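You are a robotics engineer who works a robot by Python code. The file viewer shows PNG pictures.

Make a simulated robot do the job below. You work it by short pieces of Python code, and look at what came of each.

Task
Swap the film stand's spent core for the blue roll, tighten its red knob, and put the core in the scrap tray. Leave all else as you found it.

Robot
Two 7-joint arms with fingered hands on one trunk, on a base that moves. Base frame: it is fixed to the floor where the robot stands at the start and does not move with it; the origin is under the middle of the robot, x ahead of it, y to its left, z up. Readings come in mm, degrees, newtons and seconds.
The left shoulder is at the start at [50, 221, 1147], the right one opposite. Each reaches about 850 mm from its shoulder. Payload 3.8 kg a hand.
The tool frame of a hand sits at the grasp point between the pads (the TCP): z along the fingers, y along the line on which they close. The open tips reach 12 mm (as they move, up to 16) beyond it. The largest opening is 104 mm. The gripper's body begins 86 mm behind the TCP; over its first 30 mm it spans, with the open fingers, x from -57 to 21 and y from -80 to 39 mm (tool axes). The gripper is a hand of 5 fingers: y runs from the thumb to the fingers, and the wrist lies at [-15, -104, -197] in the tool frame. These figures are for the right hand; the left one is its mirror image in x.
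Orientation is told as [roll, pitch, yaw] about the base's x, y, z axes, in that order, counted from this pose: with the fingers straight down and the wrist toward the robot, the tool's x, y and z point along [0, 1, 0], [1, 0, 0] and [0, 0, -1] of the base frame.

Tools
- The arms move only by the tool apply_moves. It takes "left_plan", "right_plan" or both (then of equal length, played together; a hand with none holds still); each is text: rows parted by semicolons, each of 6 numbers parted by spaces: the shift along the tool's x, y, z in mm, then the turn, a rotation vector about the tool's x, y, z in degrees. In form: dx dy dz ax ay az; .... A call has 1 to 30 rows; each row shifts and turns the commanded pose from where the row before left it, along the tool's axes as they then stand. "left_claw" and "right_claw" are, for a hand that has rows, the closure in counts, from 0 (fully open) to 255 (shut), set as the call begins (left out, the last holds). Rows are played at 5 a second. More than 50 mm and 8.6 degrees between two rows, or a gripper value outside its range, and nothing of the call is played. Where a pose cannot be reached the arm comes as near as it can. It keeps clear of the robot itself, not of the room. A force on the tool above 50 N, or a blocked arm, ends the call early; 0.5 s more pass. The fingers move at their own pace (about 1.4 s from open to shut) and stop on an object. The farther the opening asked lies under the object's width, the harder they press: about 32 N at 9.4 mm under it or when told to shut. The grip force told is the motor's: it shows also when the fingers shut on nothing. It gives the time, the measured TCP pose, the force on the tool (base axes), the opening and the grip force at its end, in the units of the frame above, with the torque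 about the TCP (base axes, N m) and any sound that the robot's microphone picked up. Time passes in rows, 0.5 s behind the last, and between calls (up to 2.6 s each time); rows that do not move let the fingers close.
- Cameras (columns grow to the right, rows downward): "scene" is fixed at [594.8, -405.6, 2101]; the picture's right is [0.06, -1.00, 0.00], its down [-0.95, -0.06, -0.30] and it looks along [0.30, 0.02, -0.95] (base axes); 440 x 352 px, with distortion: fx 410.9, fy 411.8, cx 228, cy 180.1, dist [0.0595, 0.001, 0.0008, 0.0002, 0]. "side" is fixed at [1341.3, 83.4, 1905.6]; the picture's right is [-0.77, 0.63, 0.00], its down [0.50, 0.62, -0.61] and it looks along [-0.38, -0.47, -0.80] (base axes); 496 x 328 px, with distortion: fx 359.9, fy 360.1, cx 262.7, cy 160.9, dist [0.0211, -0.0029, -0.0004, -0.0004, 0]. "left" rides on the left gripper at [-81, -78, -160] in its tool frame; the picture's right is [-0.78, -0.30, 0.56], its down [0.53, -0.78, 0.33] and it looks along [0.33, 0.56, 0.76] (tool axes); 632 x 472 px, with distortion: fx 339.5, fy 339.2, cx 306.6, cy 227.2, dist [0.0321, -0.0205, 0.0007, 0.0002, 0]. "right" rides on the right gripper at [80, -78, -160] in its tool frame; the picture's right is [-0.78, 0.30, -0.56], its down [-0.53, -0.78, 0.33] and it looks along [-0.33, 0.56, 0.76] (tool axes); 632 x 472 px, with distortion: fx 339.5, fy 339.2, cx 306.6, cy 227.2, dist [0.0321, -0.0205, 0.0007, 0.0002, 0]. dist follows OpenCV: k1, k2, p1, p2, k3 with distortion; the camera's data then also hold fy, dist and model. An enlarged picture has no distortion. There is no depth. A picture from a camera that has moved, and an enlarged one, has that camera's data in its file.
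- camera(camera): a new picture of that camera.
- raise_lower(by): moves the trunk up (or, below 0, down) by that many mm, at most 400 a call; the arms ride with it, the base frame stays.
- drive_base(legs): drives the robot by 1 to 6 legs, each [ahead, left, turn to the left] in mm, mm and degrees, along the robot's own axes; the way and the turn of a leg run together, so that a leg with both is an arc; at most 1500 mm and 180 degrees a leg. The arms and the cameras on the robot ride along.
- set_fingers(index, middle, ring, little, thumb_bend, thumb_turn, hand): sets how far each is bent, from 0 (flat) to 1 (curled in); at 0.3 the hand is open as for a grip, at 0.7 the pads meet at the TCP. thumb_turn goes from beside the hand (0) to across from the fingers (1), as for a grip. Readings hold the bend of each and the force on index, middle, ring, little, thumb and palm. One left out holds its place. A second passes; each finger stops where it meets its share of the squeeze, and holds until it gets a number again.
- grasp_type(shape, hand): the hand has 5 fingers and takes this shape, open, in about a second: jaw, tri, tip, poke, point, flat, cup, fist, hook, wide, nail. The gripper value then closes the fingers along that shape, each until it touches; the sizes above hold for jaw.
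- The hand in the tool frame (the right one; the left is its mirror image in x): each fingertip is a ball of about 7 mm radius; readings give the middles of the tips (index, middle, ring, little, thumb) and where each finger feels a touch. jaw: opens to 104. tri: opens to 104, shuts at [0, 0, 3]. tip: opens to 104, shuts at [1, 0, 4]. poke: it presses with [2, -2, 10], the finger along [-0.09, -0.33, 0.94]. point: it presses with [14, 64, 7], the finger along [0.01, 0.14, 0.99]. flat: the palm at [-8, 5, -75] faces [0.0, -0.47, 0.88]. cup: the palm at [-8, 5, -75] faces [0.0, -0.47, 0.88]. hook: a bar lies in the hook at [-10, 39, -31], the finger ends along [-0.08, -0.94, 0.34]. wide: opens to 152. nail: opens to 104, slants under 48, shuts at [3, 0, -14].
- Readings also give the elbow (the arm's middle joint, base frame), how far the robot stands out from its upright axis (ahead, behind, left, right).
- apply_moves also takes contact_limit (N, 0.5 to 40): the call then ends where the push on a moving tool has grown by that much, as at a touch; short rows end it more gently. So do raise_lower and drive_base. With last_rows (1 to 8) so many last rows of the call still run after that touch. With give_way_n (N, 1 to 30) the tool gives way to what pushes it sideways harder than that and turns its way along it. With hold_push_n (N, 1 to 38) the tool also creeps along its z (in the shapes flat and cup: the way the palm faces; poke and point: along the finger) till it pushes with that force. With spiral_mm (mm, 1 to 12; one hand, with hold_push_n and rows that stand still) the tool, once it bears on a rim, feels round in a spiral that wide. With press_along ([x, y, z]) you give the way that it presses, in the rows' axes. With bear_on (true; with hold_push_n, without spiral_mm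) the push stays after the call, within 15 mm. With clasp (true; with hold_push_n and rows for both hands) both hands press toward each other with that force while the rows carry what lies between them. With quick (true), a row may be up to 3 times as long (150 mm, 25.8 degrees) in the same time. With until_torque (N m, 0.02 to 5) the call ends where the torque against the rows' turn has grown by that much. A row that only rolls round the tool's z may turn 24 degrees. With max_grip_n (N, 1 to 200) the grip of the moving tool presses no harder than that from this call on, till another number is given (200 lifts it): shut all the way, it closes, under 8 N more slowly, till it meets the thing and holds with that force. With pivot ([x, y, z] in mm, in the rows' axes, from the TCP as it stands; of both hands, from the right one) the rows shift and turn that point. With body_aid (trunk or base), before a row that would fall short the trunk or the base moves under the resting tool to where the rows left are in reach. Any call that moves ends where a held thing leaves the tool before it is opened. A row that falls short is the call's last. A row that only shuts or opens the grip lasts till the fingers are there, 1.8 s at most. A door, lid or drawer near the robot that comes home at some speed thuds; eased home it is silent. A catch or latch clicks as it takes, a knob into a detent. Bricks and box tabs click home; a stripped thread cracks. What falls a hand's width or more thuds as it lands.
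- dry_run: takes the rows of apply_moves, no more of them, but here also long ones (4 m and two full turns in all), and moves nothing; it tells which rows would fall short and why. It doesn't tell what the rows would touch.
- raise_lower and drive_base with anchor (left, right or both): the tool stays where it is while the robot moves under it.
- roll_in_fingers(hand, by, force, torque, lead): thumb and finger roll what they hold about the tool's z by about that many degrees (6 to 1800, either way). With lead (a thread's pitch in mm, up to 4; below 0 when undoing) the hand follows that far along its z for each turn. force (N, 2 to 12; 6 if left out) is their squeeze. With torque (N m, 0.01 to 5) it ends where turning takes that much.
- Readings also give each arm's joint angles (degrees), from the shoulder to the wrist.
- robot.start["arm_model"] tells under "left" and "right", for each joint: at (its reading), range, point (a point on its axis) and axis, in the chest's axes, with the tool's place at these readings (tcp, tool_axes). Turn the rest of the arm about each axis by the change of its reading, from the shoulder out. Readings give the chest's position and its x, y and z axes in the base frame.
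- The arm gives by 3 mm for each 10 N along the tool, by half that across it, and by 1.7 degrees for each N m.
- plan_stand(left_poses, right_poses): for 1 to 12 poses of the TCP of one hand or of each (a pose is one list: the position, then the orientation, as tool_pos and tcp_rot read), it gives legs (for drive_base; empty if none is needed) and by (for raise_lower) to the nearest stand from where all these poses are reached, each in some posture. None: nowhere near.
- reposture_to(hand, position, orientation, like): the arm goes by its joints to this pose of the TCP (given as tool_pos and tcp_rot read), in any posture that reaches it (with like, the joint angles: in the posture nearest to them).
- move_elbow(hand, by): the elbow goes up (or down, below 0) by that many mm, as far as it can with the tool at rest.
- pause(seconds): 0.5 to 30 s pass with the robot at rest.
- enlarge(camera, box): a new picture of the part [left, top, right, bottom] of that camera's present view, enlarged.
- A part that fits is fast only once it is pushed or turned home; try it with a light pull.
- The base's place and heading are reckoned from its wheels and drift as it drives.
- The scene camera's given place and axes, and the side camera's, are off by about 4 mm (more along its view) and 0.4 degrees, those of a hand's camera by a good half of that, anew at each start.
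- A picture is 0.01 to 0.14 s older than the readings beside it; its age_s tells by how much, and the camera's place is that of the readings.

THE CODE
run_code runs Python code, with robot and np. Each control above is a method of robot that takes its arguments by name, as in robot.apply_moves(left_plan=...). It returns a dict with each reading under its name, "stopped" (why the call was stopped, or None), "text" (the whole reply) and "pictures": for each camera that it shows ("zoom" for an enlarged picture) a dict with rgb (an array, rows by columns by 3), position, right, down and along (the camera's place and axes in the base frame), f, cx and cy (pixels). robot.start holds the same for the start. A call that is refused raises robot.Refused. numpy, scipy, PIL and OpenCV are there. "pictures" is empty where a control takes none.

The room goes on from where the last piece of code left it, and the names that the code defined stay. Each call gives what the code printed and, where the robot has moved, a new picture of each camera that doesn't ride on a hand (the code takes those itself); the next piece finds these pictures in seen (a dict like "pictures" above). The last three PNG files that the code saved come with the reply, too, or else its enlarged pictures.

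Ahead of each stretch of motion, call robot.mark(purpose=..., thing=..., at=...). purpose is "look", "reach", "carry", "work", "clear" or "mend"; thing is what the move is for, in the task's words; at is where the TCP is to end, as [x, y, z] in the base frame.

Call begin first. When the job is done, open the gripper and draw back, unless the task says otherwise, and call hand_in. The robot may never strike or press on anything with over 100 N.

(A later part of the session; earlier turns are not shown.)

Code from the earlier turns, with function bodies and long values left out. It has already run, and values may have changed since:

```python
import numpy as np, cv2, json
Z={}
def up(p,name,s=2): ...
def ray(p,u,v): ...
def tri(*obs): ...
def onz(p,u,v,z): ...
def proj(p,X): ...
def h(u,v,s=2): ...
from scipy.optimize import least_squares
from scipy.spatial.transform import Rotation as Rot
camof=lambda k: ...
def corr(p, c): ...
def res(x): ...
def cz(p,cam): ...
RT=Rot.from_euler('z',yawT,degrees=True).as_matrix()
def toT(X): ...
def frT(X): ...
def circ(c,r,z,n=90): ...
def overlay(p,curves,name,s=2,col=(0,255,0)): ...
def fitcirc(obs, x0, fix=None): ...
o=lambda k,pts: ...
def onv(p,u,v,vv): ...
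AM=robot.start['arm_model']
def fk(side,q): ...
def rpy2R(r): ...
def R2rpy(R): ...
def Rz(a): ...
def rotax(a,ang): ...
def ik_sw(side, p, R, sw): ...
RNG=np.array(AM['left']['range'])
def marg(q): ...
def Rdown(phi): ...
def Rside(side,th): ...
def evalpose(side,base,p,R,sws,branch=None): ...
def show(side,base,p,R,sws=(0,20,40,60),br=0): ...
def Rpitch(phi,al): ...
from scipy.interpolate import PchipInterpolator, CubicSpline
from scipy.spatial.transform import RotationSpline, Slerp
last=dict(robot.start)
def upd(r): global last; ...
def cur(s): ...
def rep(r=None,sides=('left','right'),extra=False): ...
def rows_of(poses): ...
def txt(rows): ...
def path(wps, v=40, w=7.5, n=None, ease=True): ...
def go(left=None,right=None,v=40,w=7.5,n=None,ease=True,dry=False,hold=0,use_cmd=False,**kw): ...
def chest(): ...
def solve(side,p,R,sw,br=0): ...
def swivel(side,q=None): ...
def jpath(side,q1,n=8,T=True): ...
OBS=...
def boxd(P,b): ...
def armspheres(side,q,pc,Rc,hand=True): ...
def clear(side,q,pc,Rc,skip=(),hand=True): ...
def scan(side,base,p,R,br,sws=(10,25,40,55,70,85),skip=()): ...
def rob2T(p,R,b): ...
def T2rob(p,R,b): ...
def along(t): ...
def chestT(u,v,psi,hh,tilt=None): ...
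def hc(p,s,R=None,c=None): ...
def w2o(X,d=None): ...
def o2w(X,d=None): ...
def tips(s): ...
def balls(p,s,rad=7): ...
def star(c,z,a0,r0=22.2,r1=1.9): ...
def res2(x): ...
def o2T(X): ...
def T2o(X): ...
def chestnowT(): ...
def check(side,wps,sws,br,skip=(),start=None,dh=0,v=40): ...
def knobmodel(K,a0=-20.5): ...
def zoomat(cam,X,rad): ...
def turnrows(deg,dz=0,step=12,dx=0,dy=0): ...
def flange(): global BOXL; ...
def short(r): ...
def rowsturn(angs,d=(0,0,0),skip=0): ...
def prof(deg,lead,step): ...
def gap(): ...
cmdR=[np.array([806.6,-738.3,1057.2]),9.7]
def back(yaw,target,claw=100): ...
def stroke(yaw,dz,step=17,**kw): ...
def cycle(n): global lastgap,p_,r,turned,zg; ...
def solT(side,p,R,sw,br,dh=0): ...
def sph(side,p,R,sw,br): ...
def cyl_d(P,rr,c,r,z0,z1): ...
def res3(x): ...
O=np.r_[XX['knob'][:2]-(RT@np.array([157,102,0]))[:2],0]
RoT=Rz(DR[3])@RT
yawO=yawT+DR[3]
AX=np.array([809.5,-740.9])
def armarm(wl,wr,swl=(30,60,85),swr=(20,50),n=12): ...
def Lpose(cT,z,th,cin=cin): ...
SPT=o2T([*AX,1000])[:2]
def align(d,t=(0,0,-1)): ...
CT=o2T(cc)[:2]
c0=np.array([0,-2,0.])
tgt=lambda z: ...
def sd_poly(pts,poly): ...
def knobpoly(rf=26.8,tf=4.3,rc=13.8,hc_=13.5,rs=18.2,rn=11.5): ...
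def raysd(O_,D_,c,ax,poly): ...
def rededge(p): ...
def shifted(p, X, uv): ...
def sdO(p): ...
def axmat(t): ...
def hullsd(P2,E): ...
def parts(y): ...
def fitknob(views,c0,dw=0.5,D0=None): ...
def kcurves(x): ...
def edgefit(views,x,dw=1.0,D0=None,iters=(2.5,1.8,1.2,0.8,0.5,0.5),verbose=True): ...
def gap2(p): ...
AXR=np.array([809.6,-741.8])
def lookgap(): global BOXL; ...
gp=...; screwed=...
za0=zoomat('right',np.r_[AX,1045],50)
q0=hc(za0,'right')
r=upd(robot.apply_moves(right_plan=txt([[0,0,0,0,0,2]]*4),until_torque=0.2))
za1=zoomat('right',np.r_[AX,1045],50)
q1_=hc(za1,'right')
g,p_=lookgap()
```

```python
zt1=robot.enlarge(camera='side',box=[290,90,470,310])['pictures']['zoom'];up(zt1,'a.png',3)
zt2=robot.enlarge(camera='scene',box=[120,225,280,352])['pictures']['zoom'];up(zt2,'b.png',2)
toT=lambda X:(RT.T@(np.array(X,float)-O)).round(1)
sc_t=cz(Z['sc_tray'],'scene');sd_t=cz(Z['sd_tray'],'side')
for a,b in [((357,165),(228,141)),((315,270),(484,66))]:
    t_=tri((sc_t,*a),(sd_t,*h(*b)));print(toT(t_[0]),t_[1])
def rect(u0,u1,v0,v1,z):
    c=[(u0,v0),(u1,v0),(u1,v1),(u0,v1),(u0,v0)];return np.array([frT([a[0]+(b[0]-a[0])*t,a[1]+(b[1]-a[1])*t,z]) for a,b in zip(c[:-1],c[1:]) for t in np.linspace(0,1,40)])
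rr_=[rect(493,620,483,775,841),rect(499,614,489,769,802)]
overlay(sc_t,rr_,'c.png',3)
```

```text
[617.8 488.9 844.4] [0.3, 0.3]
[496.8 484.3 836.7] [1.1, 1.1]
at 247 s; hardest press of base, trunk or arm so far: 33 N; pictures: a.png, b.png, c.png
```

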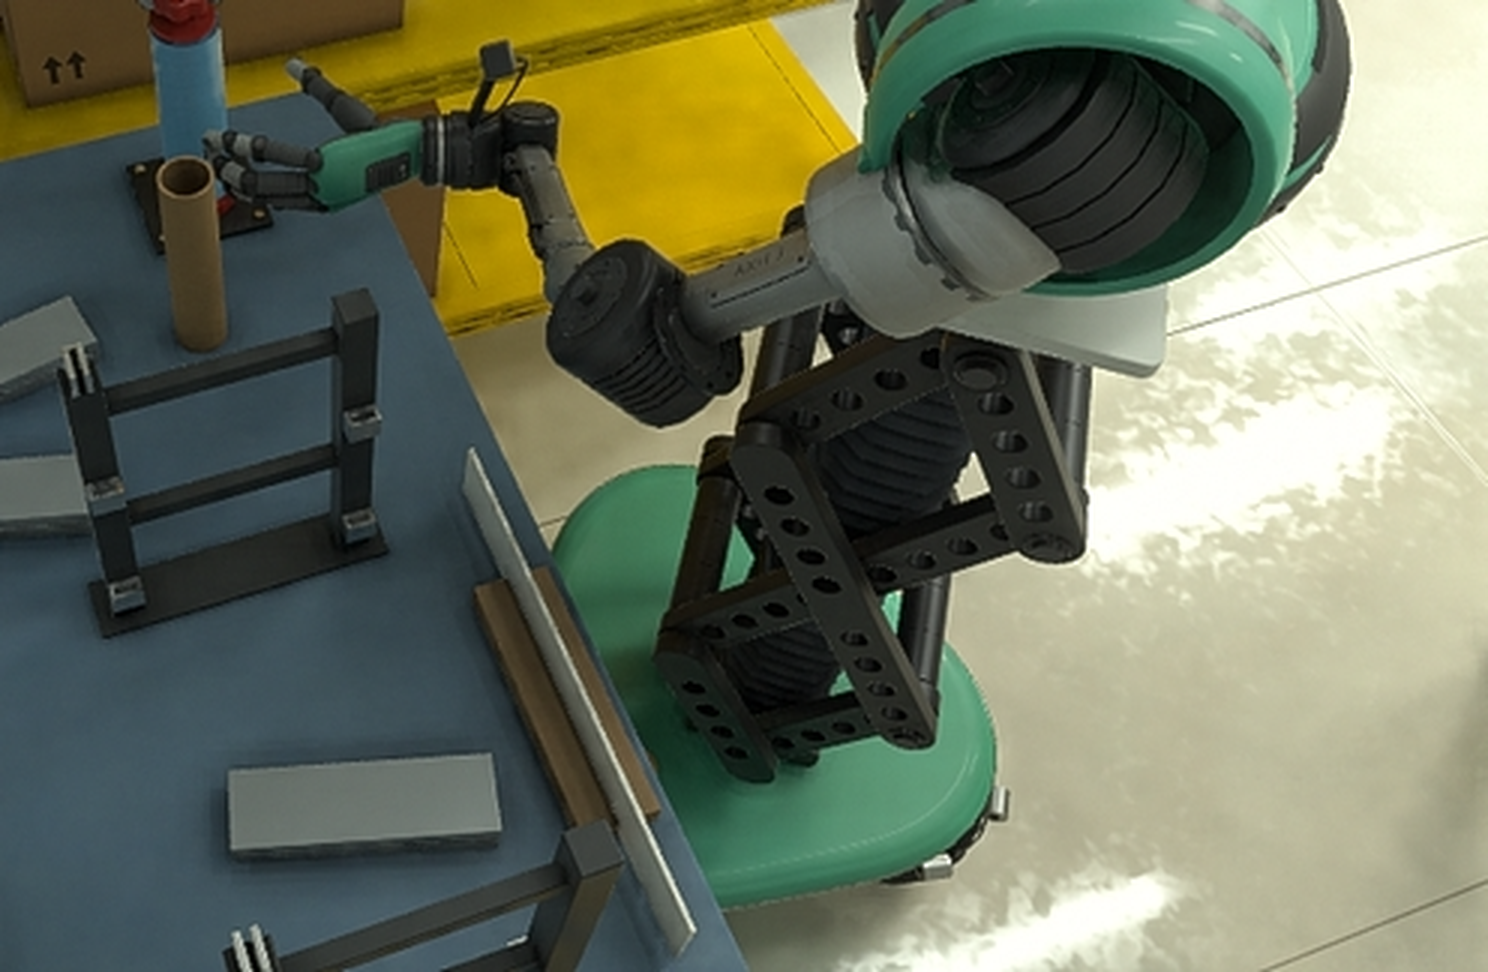

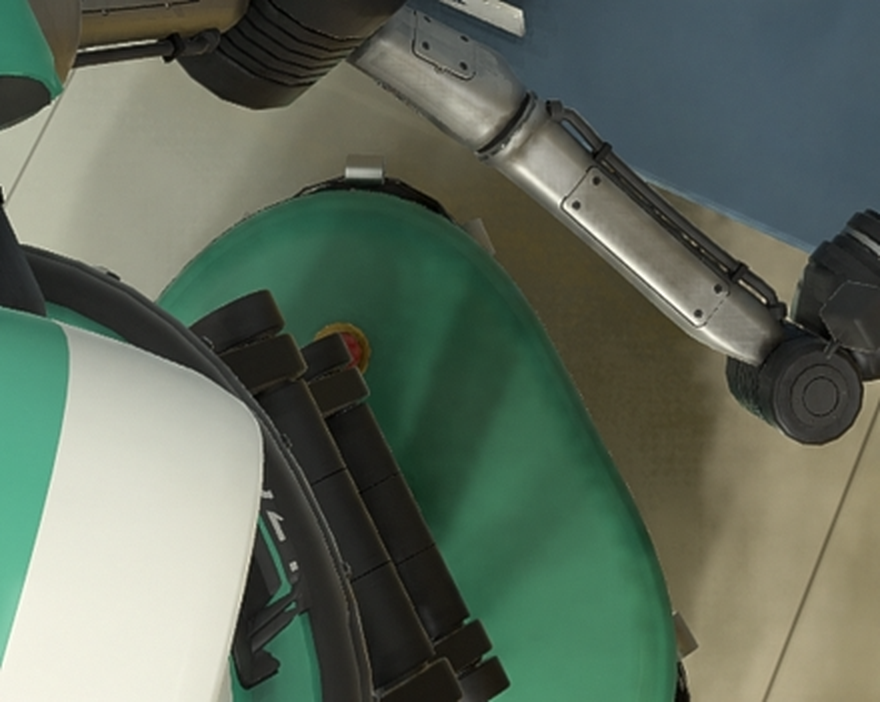

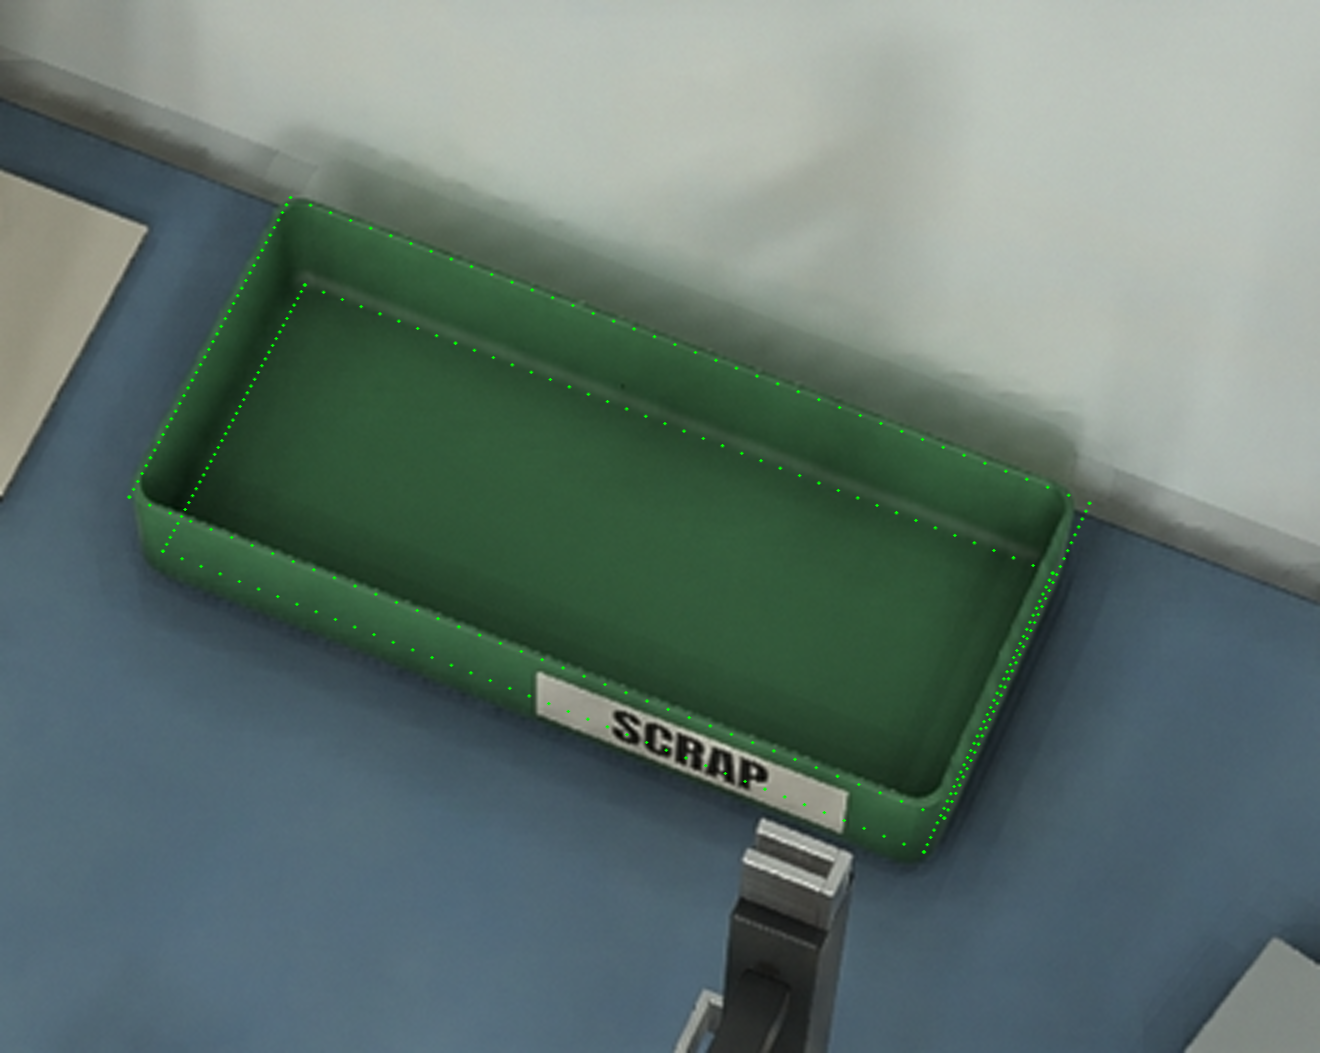

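```python
t_=tri((cz(zt2,'scene'),*h(240,312)),(cz(zt1,'side'),*h(765,450,3)));print('upper front-left joint',toT(t_[0]),t_[1])
t_=tri((cz(zt2,'scene'),*h(325,352)),(cz(zt1,'side'),*h(680,655,3)));print('lower front-left joint',toT(t_[0]),t_[1])
print('wheel',toT(onz(cz(zt2,'scene'),*h(366,158),150)),toT(onz(cz(zt2,'scene'),*h(490,235),150)))
pcT,RcT=chestnowT();print(pcT,o2T([*last['robot x, y, heading'][:2],0]))
for k in ('roll',): OBS[k]=([128,73,820],[186,131,1058])
OBS['trayN']=([493,486,800],[498,774,842]);OBS['trayF']=([617,486,800],[622,774,842])
OBS['wall']=([650,-500,0],[900,2000,2500])
for du,dh in [(0,0),(50,0),(80,0),(100,0),(0,-110),(40,-60)]:
    print('du',du,'dh',dh)
    for al in (10,18):
        o_=[]
        for w in (10,35,60):
            pc2=pcT+[du,0,dh]+(-dh/125*22)*RcT[:,0]
            r_=ik_sw('left',RcT.T@(np.array([558,612,826.])-pc2),RcT.T@Rpitch(0,al),w)
            if r_ is None: o_.append('out');break
            q=r_[0][0];o_.append((w,q.round(0).astype(int).tolist(),clear('left',q,pc2,RcT,skip=('trayN','trayF','table','wall','core'))))
        print('  ',al,o_)
```

```text
upper front-left joint [-168.6  544.2  871.2] [3.2, 3.2]
lower front-left joint [-169.   541.2  503.9] [4.7, 4.7]
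wheel [ -4.5 621.7 150. ] [-20.5 496.9 150. ]
[-330.01  512.71 1328.23] [-309.41  493.17    0.43]
du 0 dh 0
   10 ['out']
   18 ['out']
du 50 dh 0
   10 ['out']
   18 [(10, [37, 24, 17, 25, -13, -14, 25], (76, 'frameR')), (35, [36, 30, -7, 25, -8, -15, 46], (76, 'frameR')), (60, [39, 35, -33, 25, -3, -15, 66], (76, 'frameR'))]
du 80 dh 0
   10 [(10, [29, 22, 20, 41, -2, -30, 15], (76, 'frameL')), (35, [28, 31, -3, 41, 7, -30, 32], (53, 'frameL')), (60, [31, 40, -28, 41, 16, -28, 48], (55, 'frameL'))]
   18 [(10, [24, 20, 21, 46, -10, -22, 22], (76, 'frameL')), (35, [22, 30, -1, 46, -8, -23, 45], (43, 'frameL')), (60, [25, 40, -25, 46, -6, -25, 68], (37, 'frameL'))]
du 100 dh 0
   10 [(10, [23, 20, 22, 52, -3, -34, 15], (70, 'frameL')), (35, [21, 31, 0, 52, 5, -34, 34], (33, 'frameL')), (60, [23, 42, -23, 52, 12, -32, 52], (30, 'frameL'))]
   18 [(10, [19, 17, 23, 55, -9, -25, 21], (72, 'frameL')), (35, [16, 29, 2, 55, -9, -27, 46], (28, 'frameL')), (60, [18, 41, -21, 55, -7, -28, 69], (17, 'frameL'))]
du 0 dh -110
   10 [(10, [44, 30, 15, 36, 3, -39, 9], (81, 'frameR')), (35, [43, 38, -8, 36, 18, -38, 20], (66, 'frameL')), (60, [47, 45, -34, 36, 34, -35, 31], (55, 'frameL'))]
   18 [(10, [35, 27, 19, 46, 0, -33, 12], (76, 'frameR')), (35, [34, 37, -3, 46, 9, -32, 28], (57, 'frameL')), (60, [37, 47, -28, 46, 18, -30, 45], (35, 'frameL'))]
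du 40 dh -60
   10 [(10, [34, 26, 19, 43, 1, -37, 11], (80, 'frameL')), (35, [33, 35, -3, 43, 13, -36, 26], (50, 'frameL')), (60, [36, 44, -29, 43, 25, -33, 40], (38, 'frameL'))]
   18 [(10, [28, 23, 21, 50, -3, -30, 15], (76, 'frameR')), (35, [26, 34, 0, 50, 2, -30, 35], (45, 'frameL')), (60, [29, 45, -25, 50, 8, -29, 55], (21, 'frameL'))]
at 247 s; hardest press of base, trunk or arm so far: 33 N; pictures: none, as the robot has not moved
```

```python
c1=np.array([0,-3,0.5])
thc=-40
wL=[Lpose([88,222],950,-48,c0),Lpose([140,292],930,-42,c0),Lpose(CT,920,thc,c1)]
ps=path([cur('left')]+wL,26)
for a,Ra in ps:
    o_=[]
    for w in (35,60):
        q=solve('left',a,Ra,w,1);P,rr=armspheres('left',q,pcT,RcT)
        o_.append((round(cyl_d(P,rr,SPT,29,800,1060)),round(cyl_d(P,rr,CT,22,800,1000)),clear('left',q,pcT,RcT,skip=('roll','core','rod')),round(marg(q)),round(q[3])))
    print(o2T(a).round(0),o_)
p,R=cur('right')
wR=[(np.r_[AXR,1090],Rdown(-45)),(T2o([20,125,1190]),Rpitch(-20+yawO,28))]
check('right',wR,(40,55,70,82),0,skip=('roll','rod'));print(armarm(wL,wR,(55,),(55,80)))
d=go(left=wL,right=wR,dry=True)
```

```text
[115. 162. 964.] [(55, 24, (96, 'stand'), 26, 65), (55, 24, (87, 'frameR'), 26, 65)]
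[111. 172. 962.] [(62, 21, (100, 'table'), 27, 66), (62, 21, (87, 'frameR'), 24, 66)]
[102. 191. 958.] [(75, 17, (97, 'table'), 28, 69), (75, 17, (88, 'frameR'), 19, 69)]
[ 93. 213. 953.] [(92, 23, (92, 'table'), 26, 71), (92, 23, (90, 'frameR'), 14, 71)]
[ 90. 236. 947.] [(106, 35, (85, 'table'), 22, 73), (106, 35, (85, 'table'), 11, 73)]
[101. 257. 942.] [(111, 39, (80, 'table'), 22, 75), (111, 39, (80, 'table'), 10, 75)]
[117. 275. 937.] [(115, 46, (75, 'table'), 23, 76), (114, 46, (75, 'table'), 11, 76)]
[136. 291. 932.] [(118, 55, (70, 'table'), 25, 76), (118, 55, (70, 'table'), 12, 76)]
[159. 291. 926.] [(110, 46, (65, 'table'), 27, 72), (110, 46, (65, 'table'), 15, 72)]
[178. 276. 923.] [(91, 29, (53, 'table'), 30, 66), (91, 29, (54, 'table'), 19, 66)]
[192. 261. 921.] [(74, 24, (47, 'table'), 30, 59), (74, 24, (48, 'table'), 22, 59)]
[199. 252. 920.] [(66, 25, (45, 'table'), 28, 56), (65, 25, (46, 'table'), 24, 56)]
  right sw 40 clear (27, 'plugs', 8) of 8 margin 12 q4min 74 end q [ 28.  33. -27. 132.  20. -75.  30.]
  right sw 55 clear (26, 'dev', 8) of 8 margin 12 q4min 74 end q [ 38.  45. -38. 132.  24. -70.  43.]
  right sw 70 clear (31, 'dev', 8) of 8 margin 12 q4min 74 end q [ 54.  55. -55. 132.  26. -64.  56.]
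  right sw 82 clear (55, 'shelf', 0) of 8 margin 12 q4min 74 end q [ 74.  60. -75. 132.  27. -59.  66.]
[70, 83, 108, 135, 159, 174, 188, 202, 218, 212, 201, 189, 184]
8 rows: every row is in reach
left fingertips at the last pose, as now bent (base frame): [[951.0, -592.0, 926.0], [951.0, -592.0, 909.0], [949.0, -588.0, 892.0], [940.0, -574.0, 877.0], [855.0, -644.0, 920.0]]
right fingertips at the last pose, as now bent (base frame): [[716.0, -672.0, 1197.0], [704.0, -686.0, 1197.0], [651.0, -660.0, 1247.0], [641.0, -668.0, 1250.0], [675.0, -653.0, 1176.0]]
at 247 s; hardest press of base, trunk or arm so far: 33 N; pictures: scene, side
```

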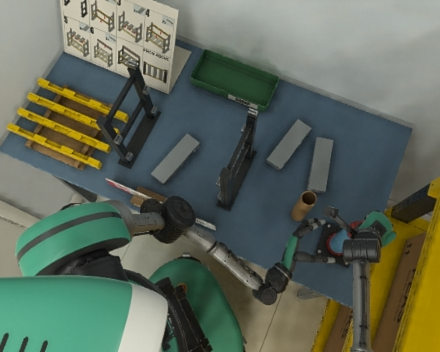

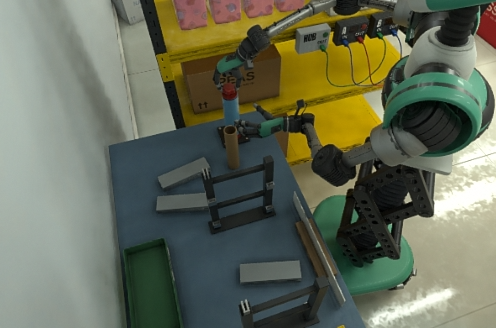

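```python
def RT_(R): return RoT@R
Ra=Rside('left',thc+yawO);Rb=Rpitch(-5+yawO,42)
sl=Slerp([0,1],Rot.from_matrix([Ra,Rb]))
g0=Lpose(CT,920,thc,c1)
carry=[(g0[0]+[0,0,45],Ra),(T2o([205,285,1090]),sl(0.22).as_matrix()),(T2o([240,390,1235]),sl(0.6).as_matrix()),(T2o([300,520,1230]),sl(0.9).as_matrix()),(T2o([400,612,1120]),Rb)]
pcs=path([g0]+carry,38)
def corepts(p,R): return np.array([o2T(p+R@(c1+[x_,0,0])) for x_ in np.linspace(-80,120,9)])
def solb(side,p,R,w,prev):
    pc,Rc=chest();r_=ik_sw(side,Rc.T@(p-pc),Rc.T@R,w)
    return min(r_[0],key=lambda q:np.abs(q-prev).sum())
LS=[]
for w in (25,55):
    prev=solve('left',*g0,w,1)
    for a,R_ in pcs:
        q=solb('left',a,R_,w,prev);prev=q;P,rr=armspheres('left',q,pcT,RcT);LS.append((P,rr));cp=corepts(a,R_)
        dc={k:boxd(cp,b).min()-22 for k,b in OBS.items() if k not in('core','table')};k=min(dc,key=dc.get)
        print(w,o2T(a).round(0),q.round(0),clear('left',q,pcT,RcT,skip=('core',)),'core',round(dc[k]),k)
LP=np.concatenate([a[0] for a in LS]);Lr=np.concatenate([a[1] for a in LS])
for pk in [(110,120,1190,10,-20),(100,130,1220,15,-20),(80,130,1230,15,-10),(120,110,1170,5,-15),(70,120,1200,10,-25)]:
    o_=[]
    for w in (40,55,70,82):
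        q,P,rr=sph('right',pk[:3],Rpitch(pk[4],pk[3]),w,0)
        o_.append((w,round(marg(q)),clear('right',q,pcT,RcT),clear('right',q,pcT+[85,0,0],RcT),round((np.linalg.norm(P[:,None]-LP[None],axis=2)-rr[:,None]-Lr[None]).min())))
    print(pk,o_)
```

```text
25 [199. 252. 920.] [ 20.   2. -51.  56. 103.  78.  23.] (44, 'table') core 66 plB
25 [199. 252. 937.] [ 19.   4. -51.  61. 104.  78.  19.] (61, 'table') core 66 plB
25 [199. 252. 970.] [ 18.   7. -50.  71. 106.  79.  13.] (65, 'roll') core 68 plB
25 [ 200.  257. 1007.] [ 16.  10. -49.  82. 108.  80.   2.] (71, 'roll') core 83 plB
25 [ 202.  268. 1043.] [ 14.  14. -46.  93. 111.  79. -13.] (82, 'roll') core 107 plB
25 [ 204.  280. 1078.] [ 13.  16. -43. 102. 114.  79. -28.] (88, 'frameR') core 125 roll
25 [ 207.  294. 1113.] [ 12.  18. -40. 111. 118.  79. -41.] (72, 'frameR') core 102 frameR
25 [ 212.  310. 1147.] [ 12.  19. -37. 118. 122.  80. -55.] (70, 'frameR') core 75 frameR
25 [ 218.  328. 1180.] [ 12.  20. -32. 124. 127.  81. -68.] (85, 'frameR') core 47 frameR
25 [ 225.  349. 1210.] [ 13.  21. -27. 129. 133.  82. -81.] (106, 'frameRtop') core 20 frameR
25 [ 234.  375. 1232.] [ 13.  21. -22. 134. 139.  83. -94.] (121, 'frameRtop') core 32 frameR
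25 [ 245.  404. 1235.] [  11.   23.  -16.  137.  144.   82. -105.] (120, 'frameR') core 47 frameR
25 [ 257.  435. 1234.] [   8.   24.   -8.  139.  150.   80. -115.] (97, 'frameR') core 70 frameRtop
25 [ 271.  470. 1233.] [   5.   25.   -0.  140.  157.   78. -125.] (85, 'frameR') core 84 frameRtop
25 [ 289.  503. 1231.] [   3.   26.    8.  140.  164.   76. -135.] (82, 'frameR') core 89 frameRtop
25 [ 311.  533. 1227.] [   1.   26.   15.  138.  170.   72. -141.] (79, 'frameRtop') core 86 frameRtop
25 [ 333.  559. 1210.] [  -1.   26.   20.  134.  173.   66. -146.] (77, 'frameRtop') core 70 frameRtop
25 [ 354.  579. 1186.] [  -4.   25.   23.  130.  176.   59. -150.] (84, 'frameR') core 45 frameRtop
25 [ 374.  596. 1158.] [  -5.   24.   25.  124.  177.   53. -152.] (91, 'frameR') core 32 frameRtop
25 [ 391.  607. 1133.] [  -5.   24.   26.  119.  177.   47. -153.] (82, 'frameR') core 39 frameRtop
25 [ 400.  612. 1120.] [  -5.   23.   26.  116.  177.   44. -153.] (71, 'frameR') core 45 frameR
55 [199. 252. 920.] [ 33.   9. -79.  56. 129.  90.  29.] (45, 'table') core 66 plB
55 [199. 252. 937.] [ 34.  11. -78.  61. 130.  91.  26.] (62, 'table') core 66 plB
55 [199. 252. 970.] [ 34.  15. -77.  71. 130.  94.  21.] (65, 'roll') core 68 plB
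55 [ 200.  257. 1007.] [ 35.  20. -76.  82. 131.  96.  11.] (70, 'roll') core 83 plB
55 [ 202.  268. 1043.] [ 35.  25. -73.  93. 132.  97.  -2.] (82, 'roll') core 107 plB
55 [ 204.  280. 1078.] [ 35.  30. -70. 102. 134.  97. -15.] (82, 'frameR') core 125 roll
55 [ 207.  294. 1113.] [ 35.  34. -66. 111. 137.  98. -27.] (72, 'frameR') core 102 frameR
55 [ 212.  310. 1147.] [ 35.  37. -61. 118. 140.  98. -39.] (70, 'frameR') core 75 frameR
55 [ 218.  328. 1180.] [ 34.  40. -55. 124. 144.  99. -50.] (85, 'frameR') core 47 frameR
55 [ 225.  349. 1210.] [ 34.  43. -49. 129. 149.  98. -62.] (76, 'frameL') core 20 frameR
55 [ 234.  375. 1232.] [ 31.  46. -41. 134. 154.  97. -73.] (68, 'frameL') core 32 frameR
55 [ 245.  404. 1235.] [ 26.  49. -32. 137. 158.  95. -82.] (61, 'frameL') core 47 frameR
55 [ 257.  435. 1234.] [ 18.  52. -22. 139. 163.  91. -91.] (64, 'frameL') core 70 frameRtop
55 [ 271.  470. 1233.] [   9.   54.   -9.  140.  167.   87. -100.] (75, 'frameL') core 84 frameRtop
55 [ 289.  503. 1231.] [  -1.   55.    3.  140.  172.   81. -108.] (82, 'frameR') core 89 frameRtop
55 [ 311.  533. 1227.] [  -8.   54.   13.  138.  176.   75. -114.] (79, 'frameRtop') core 86 frameRtop
55 [ 333.  559. 1210.] [ -14.   53.   19.  134.  177.   68. -118.] (78, 'frameRtop') core 70 frameRtop
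55 [ 354.  579. 1186.] [ -17.   51.   21.  130.  176.   61. -120.] (84, 'frameR') core 45 frameRtop
55 [ 374.  596. 1158.] [ -19.   50.   22.  124.  175.   55. -121.] (91, 'frameR') core 32 frameRtop
55 [ 391.  607. 1133.] [ -19.   49.   21.  119.  173.   49. -120.] (82, 'frameR') core 39 frameRtop
55 [ 400.  612. 1120.] [ -18.   48.   20.  116.  171.   47. -120.] (72, 'frameR') core 45 frameR
(110, 120, 1190, 10, -20) [(40, 28, (57, 'dev'), (57, 'dev'), 56), (55, 34, (57, 'dev'), (57, 'dev'), 56), (70, 42, (69, 'dev'), (69, 'dev'), 56), (82, 43, (48, 'shelf2'), (48, 'shelf2'), 56)]
(100, 130, 1220, 15, -20) [(40, 27, (54, 'dev'), (54, 'dev'), 56), (55, 33, (53, 'dev'), (53, 'dev'), 56), (70, 37, (70, 'dev'), (70, 'dev'), 56), (82, 37, (41, 'shelf2'), (41, 'shelf2'), 56)]
(80, 130, 1230, 15, -10) [(40, 30, (45, 'dev'), (45, 'dev'), 90), (55, 34, (45, 'dev'), (45, 'dev'), 90), (70, 34, (68, 'dev'), (68, 'dev'), 90), (82, 34, (35, 'shelf2'), (35, 'shelf2'), 90)]
(120, 110, 1170, 5, -15) [(40, 30, (62, 'dev'), (62, 'dev'), 68), (55, 36, (62, 'dev'), (62, 'dev'), 68), (70, 44, (73, 'dev'), (73, 'dev'), 68), (82, 51, (52, 'shelf2'), (52, 'shelf2'), 68)]
(70, 120, 1200, 10, -25) [(40, 21, (48, 'dev'), (48, 'dev'), 62), (55, 27, (47, 'dev'), (47, 'dev'), 62), (70, 34, (63, 'dev'), (63, 'dev'), 62), (82, 34, (43, 'shelf2'), (43, 'shelf2'), 62)]
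at 247 s; hardest press of base, trunk or arm so far: 33 N; pictures: none, as the robot has not moved
```

```python
def fkT(side,q,pc=None):
    p,R,pts,axs=fk(side,q);pc=pcT if pc is None else pc;return RcT@p+pc,RcT@R
def arm4(target,q567,sw,q_init):
    # joints 1-4 so that the TCP is at target with given wrist joints and swivel
    def f(y):
        q=np.r_[y,q567];p,R,pts,axs=fk('left',q);n=pts[5]-pts[1];n/=np.linalg.norm(n);e1=np.array([0,0,-1.]);e1=e1-n*(e1@n);e1/=np.linalg.norm(e1);e2=np.cross(n,e1);e=pts[3]-pts[1]
        return np.r_[RcT@p+pcT-target,(np.degrees(np.arctan2(e@e2,e@e1))-sw)]
    return np.r_[least_squares(f,q_init[:4]).x,q567]
def simik(side,q,poses,wts=np.ones(7)):
    out=[np.array(q,float)];q=out[0].copy();pc,Rc=chest()
    for (p0,R0_),(p1,R1_) in zip(poses[:-1],poses[1:]):
        sl=Slerp([0,1],Rot.from_matrix([R0_,R1_]))
        for t in (.25,.5,.75,1,1):
            pt=Rc.T@(p0+(p1-p0)*t-pc);Rt=Rc.T@sl(t).as_matrix();p,R,pts,axs=fk(side,q)
            J=np.r_[np.cross(axs,p-pts).T/300,axs.T]*wts;e=np.r_[(pt-p)/300,Rot.from_matrix(Rt@R.T).as_rotvec()]
            q=np.clip(q+np.degrees(wts*(J.T@np.linalg.solve(J@J.T+1e-4*np.eye(6),e))),RNG[:,0]+5,RNG[:,1]-5)
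        out.append(q.copy())
    return out
qa=solT('left',[199,252,920],Rside('left',thc),40,1);qb=solT('left',[199,254,985],Rside('left',thc),40,1)
qc=arm4(np.array([225,320,1170]),[115,66,-25],38,qb)
qd=arm4(np.array([285,450,1300]),[92,30,-30],32,qc)
qe=arm4(np.array([385,590,1260]),[40,-12,-8],25,qd)
qf=solT('left',[440,612,1100],Rpitch(-3,40),22,0)
QW=np.array([qa,qb,qc,qd,qe,qf]);print(QW.round(0))
def jposes(QW,v=38,w=7.5):
    pw=[fkT('left',q) for q in QW];T=np.r_[0,np.cumsum([max(np.linalg.norm(a[0]-b[0])/v,np.degrees(Rot.from_matrix(a[1].T@b[1]).magnitude())/w) for a,b in zip(pw[:-1],pw[1:])])]
    f=PchipInterpolator(T,QW);tt=np.linspace(0,T[-1],200);ps=[fkT('left',q) for q in f(tt)]
    s=np.r_[0,np.cumsum([max(np.linalg.norm(a[0]-b[0])/v,np.degrees(Rot.from_matrix(a[1].T@b[1]).magnitude())/w) for a,b in zip(ps[:-1],ps[1:])])]
    n=int(np.ceil(s[-1]+1.4));wt=np.ones(n);wt[0]=wt[-1]=.45;wt[1]=wt[-2]=.85;ti=np.interp(np.r_[0,np.cumsum(wt)]/wt.sum()*s[-1],s,tt)
    return [(T2o(a),RoT@b) for a,b in (fkT('left',q) for q in f(ti))],f(ti)
poses,Qs=jposes(QW)
PK=(100,120,1200,10,-15);_,RP,Rr=sph('right',PK[:3],Rpitch(PK[4],PK[3]),70,0)
def report(poses,Qs):
    for (a,R_),q in zip(poses,Qs):
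        cp=corepts(a,R_);dc={k:boxd(cp,b).min()-22 for k,b in OBS.items() if k not in('core','table')};k=min(dc,key=dc.get);P,rr=armspheres('left',q,pcT,RcT);P=np.r_[P,cp];rr=np.r_[rr,[22]*9]
        print(o2T(a).round(0),q.round(0),clear('left',q,pcT,RcT,skip=('core',)),'core',round(dc[k]),k,'R',round((np.linalg.norm(P[:,None]-RP[None],axis=2)-rr[:,None]-Rr[None]).min()))
report(poses,Qs);print('sim');report(poses[::2],simik('left',qa,poses)[::2])
```

```text
[[ 26.   6. -65.  56. 116.  84.  26.]
 [ 25.  13. -63.  75. 118.  88.  13.]
 [  9.  32. -37. 117. 115.  66. -25.]
 [ -8.  28.   5. 125.  92.  30. -30.]
 [ -8.  24.  34. 118.  40. -12.  -8.]
 [  2.  24.  24. 106.  -5. -43.  26.]]
[199. 252. 920.] [ 26.   6. -65.  56. 116.  84.  26.] (44, 'table') core 65 plB R 210
[199. 251. 937.] [ 26.   8. -64.  60. 117.  85.  23.] (60, 'table') core 65 plB R 198
[199. 253. 968.] [ 26.  12. -63.  70. 118.  87.  17.] (66, 'roll') core 68 plB R 176
[ 200.  256. 1005.] [ 25.  16. -61.  80. 118.  87.   9.] (70, 'roll') core 81 plB R 158
[ 204.  266. 1040.] [ 22.  21. -58.  91. 118.  85.  -0.] (81, 'roll') core 100 plB R 143
[ 209.  279. 1074.] [ 19.  25. -53. 100. 117.  81.  -9.] (91, 'frameR') core 123 plB R 136
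[ 214.  293. 1108.] [ 16.  29. -48. 107. 117.  76. -16.] (71, 'frameR') core 132 frameR R 137
[ 218.  307. 1142.] [ 13.  31. -43. 113. 116.  71. -22.] (53, 'frameR') core 113 frameR R 144
[ 227.  322. 1174.] [  9.  32. -36. 118. 115.  65. -25.] (46, 'frameR') core 96 frameR R 145
[ 240.  343. 1201.] [  5.  32. -28. 120. 112.  59. -27.] (34, 'frameR') core 75 frameR R 155
[ 252.  368. 1226.] [  1.  31. -20. 122. 109.  53. -28.] (26, 'frameR') core 48 frameRtop R 170
[ 264.  394. 1248.] [ -3.  30. -12. 124. 104.  46. -29.] (14, 'frameR') core 23 frameRtop R 187
[ 273.  419. 1269.] [ -6.  30.  -5. 125. 100.  40. -30.] (11, 'frameR') core 35 frameRtop R 204
[ 280.  439. 1287.] [ -8.  29.   1. 125.  95.  34. -30.] (24, 'frameR') core 65 frameRtop R 219
[ 287.  454. 1306.] [ -8.  28.   6. 125.  91.  28. -30.] (46, 'frameR') core 99 frameRtop R 230
[ 296.  472. 1321.] [ -8.  28.  11. 125.  85.  23. -29.] (71, 'frameR') core 134 frameRtop R 245
[ 307.  492. 1330.] [ -8.  27.  17. 124.  78.  17. -27.] (99, 'frameR') core 165 frameRtop R 263
[ 322.  515. 1332.] [ -8.  26.  22. 123.  71.  11. -24.] (118, 'frameL') core 183 frameRtop R 282
[ 339.  539. 1324.] [ -8.  25.  27. 122.  63.   5. -20.] (107, 'frameL') core 184 frameRtop R 282
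[ 357.  562. 1309.] [ -8.  24.  31. 121.  55.  -1. -16.] (99, 'frameL') core 171 frameRtop R 282
[ 373.  580. 1286.] [ -8.  24.  34. 120.  47.  -7. -12.] (91, 'frameL') core 147 frameRtop R 282
[ 386.  591. 1257.] [ -8.  24.  34. 118.  39. -13.  -8.] (85, 'frameL') core 117 frameRtop R 282
[ 398.  599. 1226.] [ -7.  24.  34. 117.  32. -18.  -3.] (82, 'frameL') core 91 frameRtop R 282
[ 411.  608. 1196.] [ -6.  24.  33. 115.  24. -24.   2.] (81, 'frameL') core 75 frameRtop R 282
[ 423.  616. 1167.] [ -4.  24.  32. 112.  16. -29.   8.] (82, 'frameL') core 72 frameRtop R 282
[ 432.  620. 1138.] [ -1.  24.  29. 110.   7. -35.  15.] (84, 'frameL') core 69 card R 282
[ 438.  617. 1114.] [  1.  24.  26. 107.  -0. -40.  22.] (68, 'frameR') core 67 card R 282
[ 440.  612. 1100.] [  2.  24.  24. 106.  -5. -43.  26.] (53, 'frameRtop') core 72 card R 282
sim
[199. 252. 920.] [ 26.   6. -65.  56. 116.  84.  26.] (44, 'table') core 65 plB R 210
[199. 253. 968.] [ 25.  11. -63.  70. 118.  87.  17.] (66, 'roll') core 68 plB R 176
[ 204.  266. 1040.] [ 25.  22. -62.  91. 121.  87.   1.] (81, 'roll') core 100 plB R 143
[ 214.  293. 1108.] [ 26.  35. -60. 107. 124.  84. -11.] (71, 'frameR') core 132 frameR R 137
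[ 227.  322. 1174.] [ 27.  46. -58. 118. 125.  81. -16.] (46, 'frameR') core 96 frameR R 145
[ 252.  368. 1226.] [ 28.  58. -54. 122. 123.  79. -14.] (24, 'frameR') core 48 frameRtop R 170
[ 273.  419. 1269.] [ 27.  70. -52. 125. 119.  78. -14.] (13, 'frameR') core 35 frameRtop R 204
[ 287.  454. 1306.] [ 28.  81. -51. 125. 116.  77. -16.] (50, 'frameR') core 99 frameRtop R 230
[ 307.  492. 1330.] [ 28.  92. -50. 124. 114.  75. -18.] (102, 'frameR') core 165 frameRtop R 263
[ 339.  539. 1324.] [ 27. 103. -52. 122. 117.  72. -21.] (140, 'frameRtop') core 184 frameRtop R 282
[ 373.  580. 1286.] [ 25. 108. -54. 120. 123.  65. -25.] (120, 'frameL') core 147 frameRtop R 282
[ 398.  599. 1226.] [ 22. 107. -53. 117. 132.  56. -33.] (106, 'frameL') core 91 frameRtop R 282
[ 423.  616. 1167.] [ 20. 102. -49. 112. 148.  49. -47.] (100, 'frameR') core 72 frameRtop R 282
[ 438.  617. 1114.] [ 19.  92. -43. 107. 159.  50. -67.] (64, 'frameR') core 67 card R 282
at 247 s; hardest press of base, trunk or arm so far: 33 N; pictures: none, as the robot has not moved
```

```python
cases=[('left',[75.8,51.9,-99.8,129.8,159.5,94.2,10.1],[37.6,5.0,-87.8,63.1,130.3,87.7,24.1]),
('left',[-4.4,41.7,-63.5,117.4,102.3,87.2,12.7],[39.4,-0.6,-52,87.3,126.1,78.2,-21.1]),
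('left',[39.4,-0.6,-52,87.3,126.1,78.2,-21.1],[36.6,-2,-65.2,57.8,119.9,73.4,12]),
('left',[38.2,-3.5,-74.1,43.6,137.5,103,23.6],[-3.6,39,-65.4,108.7,100.8,86.9,18.9]),
('right',[48.7,63.5,-28.7,121.9,46.1,-76.1,42.5],[65,22.1,-54.5,104.4,14,-102.1,63.4]),
('right',[64.9,22.1,-54.5,104.5,14.0,-102.0,63.4],[61.7,14.9,-54.3,77.4,32.2,-78.4,38.5]),
('right',[100.3,31.3,-75.9,99.9,51.4,-70.1,56.5],[79.5,14.6,-72.2,46.1,99.7,-68.2,-51.3]),
('right',[64.4,12.2,-49.1,53.2,72.8,-70.8,-42.4],[67.3,-4.7,-60.3,49.8,14.3,-99.9,92.3]),
('left',[37.6,5.0,-87.8,63.1,130.3,87.7,24.1],[43.7,-7.5,-84.9,39.6,131.9,76.8,28.1])]
pc,Rc=chest()
def fko(s,q): p,R,_,_=fk(s,q);return Rc@p+pc,Rc@R
for wts in (np.ones(7),np.array([.6,.6,.6,.6,1,1,1])):
  print(wts)
  for s,q0,q1 in cases:
    ps=path([fko(s,q0),fko(s,q1)],30,6);qs=simik(s,q0,ps,wts)[-1]
    print(s,'sw',swivel(s,q0),'->',swivel(s,q1),'sim',swivel(s,qs),(qs-q1).round(0))
```

```text
[1. 1. 1. 1. 1. 1. 1.]
left sw 88 -> 57 sim 79 [ 12.  -1. -19.   0.  19.   7.   8.]
left sw 31 -> 31 sim 29 [-1. -1.  1. -0. -1. -1. -1.]
left sw 31 -> 39 sim 33 [-3. -1.  5.  0. -5. -2. -1.]
left sw 49 -> 30 sim 55 [ 27.   3. -31.   0.  17.  18.   6.]
right sw 64 -> 57 sim 57 [ 0.  0. -0. -0.  0.  0.  0.]
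right sw 57 -> 52 sim 53 [ 0.  0. -1.  0.  1.  0.  0.]
right sw 85 -> 72 sim 74 [ 1.  0. -2.  0.  2.  1. -0.]
right sw 48 -> 52 sim 46 [-3. -2.  6.  0. -7. -1. -3.]
left sw 57 -> 59 sim 60 [ 0.  0. -0.  0.  0.  0.  0.]
[0.6 0.6 0.6 0.6 1.  1.  1. ]
left sw 88 -> 57 sim 81 [ 13.  -2. -21.   0.  21.   7.   9.]
left sw 31 -> 31 sim 28 [-1. -1.  2. -0. -2. -1. -1.]
left sw 31 -> 39 sim 32 [-3. -2.  6.  0. -6. -3. -2.]
left sw 49 -> 30 sim 51 [ 22.   4. -25.   0.  13.  15.   5.]
right sw 64 -> 57 sim 54 [-2. -1.  2. -0. -2. -0. -2.]
right sw 57 -> 52 sim 54 [ 1.  1. -2.  0.  2.  1.  1.]
right sw 85 -> 72 sim 80 [ 3.  1. -8.  0.  8.  3. -1.]
right sw 48 -> 52 sim 46 [-2. -2.  6.  0. -6. -0. -3.]
left sw 57 -> 59 sim 60 [ 0.  0. -0.  0.  0.  0.  0.]
at 247 s; hardest press of base, trunk or arm so far: 33 N; pictures: none, as the robot has not moved
```

```python
import time
AMn={s:dict(pt=np.array(AM[s]['point']),ax=np.array(AM[s]['axis'])/np.linalg.norm(AM[s]['axis'],axis=1)[:,None],at=np.array(AM[s]['at']),tcp=np.array(AM[s]['tcp']),R=Rot.from_matrix(np.array(AM[s]['tool_axes']).T).as_matrix()) for s in AM if s in('left','right')}
def fk(side,q):
    m=AMn[side];R=np.eye(3);t=np.zeros(3);pts=np.empty((7,3));axs=np.empty((7,3));d=np.radians(np.asarray(q,float)-m['at'])
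    for i in range(7):
        p=R@m['pt'][i]+t;a=R@m['ax'][i];pts[i]=p;axs[i]=a;Ri=cv2.Rodrigues(a*d[i])[0];R=Ri@R;t=Ri@(t-p)+p
    return R@m['tcp']+t,R@m['R'],pts,axs
def simT(q,poses,pc,avoid=0.0):
    out=[np.array(q,float)];q=out[0].copy();err=0
    for (p0,R0_),(p1,R1_) in zip(poses[:-1],poses[1:]):
        rv=cv2.Rodrigues(R1_@R0_.T)[0].ravel()
        for t in (.34,.67,1):
            pt=RcT.T@(p0+(p1-p0)*t-pc);Rt=RcT.T@cv2.Rodrigues(rv*t)[0]@R0_;p,R,pts,axs=fk('left',q)
            J=np.r_[np.cross(axs,p-pts).T/300,axs.T];e=np.r_[(pt-p)/300,cv2.Rodrigues(Rt@R.T)[0].ravel()]
            Ji=J.T@np.linalg.inv(J@J.T+2e-4*np.eye(6));g=np.maximum(0,RNG[:,0]+25-q)-np.maximum(0,q-RNG[:,1]+25)
            q=np.clip(q+np.degrees(Ji@e)+avoid*(g-Ji@(J@g)),RNG[:,0]+4,RNG[:,1]-4)
        out.append(q.copy())
    return np.array(out)
keys=[k for k in OBS if k not in('core','table','trayN','trayF','rod','plA','plB','plC','stand','dev','plugs','cables','shelf','post','goods','shelf2')]
LO=np.array([OBS[k][0] for k in keys],float);HI=np.array([OBS[k][1] for k in keys],float)
def mind(P,rr): return (np.linalg.norm(np.maximum(np.maximum(LO[:,None]-P,P-HI[:,None]),0),axis=2)-rr).min()
Rs0=Rside('left',thc);E=(np.array([473,612,935.]),Rpitch(0,18));rvE=Rot.from_matrix(E[1]@Rs0.T).as_rotvec(degrees=True)
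def build(x):
    w=[(np.array([199,252,920.]),Rs0),(np.array([199,254,975.]),Rs0)]
    for i in range(3): w.append((x[6*i:6*i+3]*4,Rot.from_rotvec(x[6*i+3:6*i+6],degrees=True).as_matrix()@Rs0))
    return w+[E]
def score(x,verbose=False):
    ps=path(build(x),42,7.8);c=len(ps)*1.0;tot=[]
    for sw,av in ((32,0.0),(48,0.06)):
        Q=simT(solT('left',*ps[0],sw,1),ps,pcT,av);ds=[]
        for (a,R_),q in zip(ps,Q):
            P,rr=armspheres('left',q,pcT,RcT);cp=a+(c1+np.outer(np.linspace(-80,120,7),[1,0,0]))@R_.T;P=np.r_[P,cp];rr=np.r_[rr,[22]*7]
            ds.append(min(mind(P,rr),(np.linalg.norm(P[:,None]-RP[None],axis=2)-rr[:,None]-Rr[None]).min()))
        ds=np.array(ds);m=np.array([marg(q) for q in Q]);dq=np.abs(np.diff(Q,axis=0)).max()
        c+=0.03*(np.maximum(0,55-ds)**2).sum()/3+0.05*(np.maximum(0,16-m)**2).sum()+max(0,Q[-1,5]+15)*0.6+max(0,dq-14)*0.8+0.1*abs(Q[-1,4])+0.15*max(0,swv(Q[-1])-50)
        if verbose:
            for (a,R_),q,d in zip(ps,Q,ds): print(a.round(0),q.round(0),'clear',round(d),'sw',round(swv(q)))
    return c
def swv(q):
    p,R,pts,axs=fk('left',q);n=pts[5]-pts[1];n/=np.linalg.norm(n);e1=np.array([0,0,-1.]);e1=e1-n*(e1@n);e1/=np.linalg.norm(e1);e=pts[3]-pts[1];return np.degrees(np.arctan2(e@np.cross(n,e1),e@e1))
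def rv_(R): return Rot.from_matrix(R@Rs0.T).as_rotvec(degrees=True)
def handR(th,up,pron):
    R=Rside('left',th);ax=R@np.array([0,.6,.8]);l=np.cross([0,0,1.],ax)
    return Rot.from_rotvec(-l*up,degrees=True).as_matrix()@Rot.from_rotvec(ax*pron,degrees=True).as_matrix()@R
x0=np.r_[np.array([225,350,1230])/4,rv_(handR(-60,15,5)),np.array([310,520,1290])/4,rv_(handR(-75,30,35)),np.array([430,600,1130])/4,rv_(handR(-60,20,75))]
t0=time.time();print(score(x0),time.time()-t0)
rng=np.random.default_rng(0);mu=x0.copy();Cv=np.eye(18)*10**2;best=(score(x0),x0)
while time.time()-t0<45:
    X=rng.multivariate_normal(mu,Cv,28);s=np.array([score(x) for x in X]);o=np.argsort(s)[:7]
    if s[o[0]]<best[0]:best=(s[o[0]],X[o[0]].copy())
    d=X[o]-mu;Cv=0.75*Cv+0.25*d.T@d/7;mu=X[o].mean(0)
print(best[0],np.sqrt(np.trace(Cv)/18));score(best[1],True)
```

```text
469.8573826721141 0.38320183753967285
371.6385407357762 8.464287745057003
[199. 252. 920.] [ 23.   4. -57.  56. 109.  81.  24.] clear 65 sw 32
[199. 252. 939.] [ 22.   7. -57.  62. 110.  82.  20.] clear 65 sw 32
[199. 254. 975.] [ 21.  10. -56.  72. 111.  83.  13.] clear 67 sw 32
[ 201.  257. 1016.] [ 20.  13. -54.  82. 112.  84.   6.] clear 71 sw 32
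[ 206.  262. 1058.] [ 20.  17. -53.  90. 114.  84.   1.] clear 76 sw 34
[ 213.  269. 1098.] [ 21.  20. -52.  97. 115.  83.  -3.] clear 91 sw 36
[ 222.  276. 1139.] [ 22.  24. -50. 103. 116.  81.  -6.] clear 92 sw 38
[ 232.  286. 1179.] [ 23.  28. -48. 108. 118.  79.  -8.] clear 79 sw 41
[ 242.  296. 1218.] [ 24.  32. -45. 112. 121.  76. -10.] clear 69 sw 44
[ 254.  310. 1256.] [ 25.  37. -43. 116. 123.  72. -10.] clear 64 sw 48
[ 267.  328. 1291.] [ 26.  43. -39. 119. 125.  68.  -9.] clear 64 sw 53
[ 280.  358. 1314.] [ 24.  53. -35. 121. 125.  62.  -4.] clear 52 sw 61
[ 284.  387. 1317.] [ 19.  63. -33. 122. 121.  59.   2.] clear 45 sw 70
[ 287.  415. 1318.] [ 14.  73. -31. 122. 116.  59.   8.] clear 52 sw 80
[ 293.  448. 1319.] [  9.  84. -30. 121. 111.  63.  16.] clear 79 sw 93
[ 312.  485. 1310.] [  6.  95. -32. 118. 110.  68.  21.] clear 104 sw 106
[ 337.  516. 1296.] [  5. 100. -35. 115. 110.  70.  23.] clear 118 sw 114
[ 362.  544. 1279.] [  4. 103. -37. 111. 111.  69.  22.] clear 102 sw 119
[ 389.  570. 1258.] [  2. 103. -38. 107. 112.  67.  19.] clear 81 sw 122
[ 414.  592. 1236.] [  1. 102. -37. 103. 114.  63.  15.] clear 64 sw 123
[ 436.  611. 1212.] [ -0. 100. -36.  99. 116.  59.   8.] clear 52 sw 122
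[ 454.  623. 1185.] [ -1.  97. -34.  97. 119.  54.   0.] clear 46 sw 119
[ 461.  625. 1154.] [ -1.  94. -32.  97. 125.  50. -12.] clear 50 sw 115
[ 465.  625. 1120.] [ -1.  90. -30.  96. 133.  45. -25.] clear 59 sw 110
[ 468.  624. 1085.] [  2.  85. -29.  94. 142.  40. -40.] clear 64 sw 104
[ 470.  623. 1049.] [  6.  79. -31.  92. 154.  37. -56.] clear 51 sw 98
[ 472.  621. 1013.] [ 13.  75. -34.  88. 160.  36. -72.] clear 33 sw 93
[473. 617. 979.] [ 20.  70. -39.  84. 160.  38. -87.] clear 18 sw 89
[473. 614. 950.] [ 24.  66. -41.  80. 160.  41. -98.] clear 4 sw 85
[473. 612. 935.] [  24.   62.  -37.   78.  160.   43. -106.] clear -3 sw 80
[199. 252. 920.] [ 30.   8. -72.  56. 123.  87.  27.] clear 65 sw 48
[199. 252. 939.] [ 30.  10. -72.  62. 123.  89.  24.] clear 65 sw 48
[199. 254. 975.] [ 30.  15. -70.  72. 124.  91.  17.] clear 67 sw 48
[ 201.  257. 1016.] [ 31.  19. -69.  82. 125.  93.  11.] clear 71 sw 49
[ 206.  262. 1058.] [ 32.  23. -68.  90. 126.  93.   7.] clear 76 sw 50
[ 213.  269. 1098.] [ 33.  27. -67.  97. 126.  93.   3.] clear 82 sw 52
[ 222.  276. 1139.] [ 35.  31. -65. 103. 127.  92.   1.] clear 70 sw 55
[ 232.  286. 1179.] [ 37.  35. -64. 108. 128.  89.  -1.] clear 62 sw 57
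[ 242.  296. 1218.] [ 38.  40. -62. 112. 129.  86.  -2.] clear 61 sw 60
[ 254.  310. 1256.] [ 40.  46. -60. 116. 131.  82.  -2.] clear 65 sw 64
[ 267.  328. 1291.] [ 41.  53. -58. 119. 132.  77.  -1.] clear 63 sw 68
[ 280.  358. 1314.] [ 41.  62. -56. 121. 130.  71.   4.] clear 52 sw 75
[ 284.  387. 1317.] [ 39.  71. -56. 122. 125.  68.   8.] clear 46 sw 82
[ 287.  415. 1318.] [ 38.  79. -57. 122. 119.  66.  12.] clear 53 sw 89
[ 293.  448. 1319.] [ 36.  87. -58. 121. 112.  66.  17.] clear 80 sw 97
[ 312.  485. 1310.] [ 34.  93. -59. 118. 109.  66.  20.] clear 104 sw 104
[ 337.  516. 1296.] [ 33.  96. -60. 115. 107.  65.  21.] clear 118 sw 108
[ 362.  544. 1279.] [ 32.  98. -61. 111. 107.  63.  19.] clear 102 sw 111
[ 389.  570. 1258.] [ 32.  98. -62. 107. 108.  61.  16.] clear 80 sw 113
[ 414.  592. 1236.] [ 31.  98. -62. 103. 110.  58.  12.] clear 64 sw 114
[ 436.  611. 1212.] [ 30.  96. -62.  99. 112.  54.   6.] clear 52 sw 115
[ 454.  623. 1185.] [ 30.  94. -62.  97. 117.  51.  -2.] clear 46 sw 114
[ 461.  625. 1154.] [ 30.  92. -61.  97. 124.  48. -13.] clear 50 sw 112
[ 465.  625. 1120.] [ 30.  90. -61.  96. 133.  45. -25.] clear 59 sw 110
[ 468.  624. 1085.] [ 31.  87. -61.  94. 143.  42. -37.] clear 64 sw 108
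[ 470.  623. 1049.] [ 32.  83. -61.  92. 154.  39. -49.] clear 51 sw 105
[ 472.  621. 1013.] [ 34.  79. -62.  88. 160.  38. -63.] clear 33 sw 102
[473. 617. 979.] [ 38.  75. -63.  84. 160.  38. -76.] clear 17 sw 99
[473. 614. 950.] [ 40.  70. -64.  80. 160.  40. -88.] clear 3 sw 96
[473. 612. 935.] [ 40.  68. -62.  78. 160.  42. -94.] clear -6 sw 93
at 247 s; hardest press of base, trunk or arm so far: 33 N; pictures: none, as the robot has not moved
```

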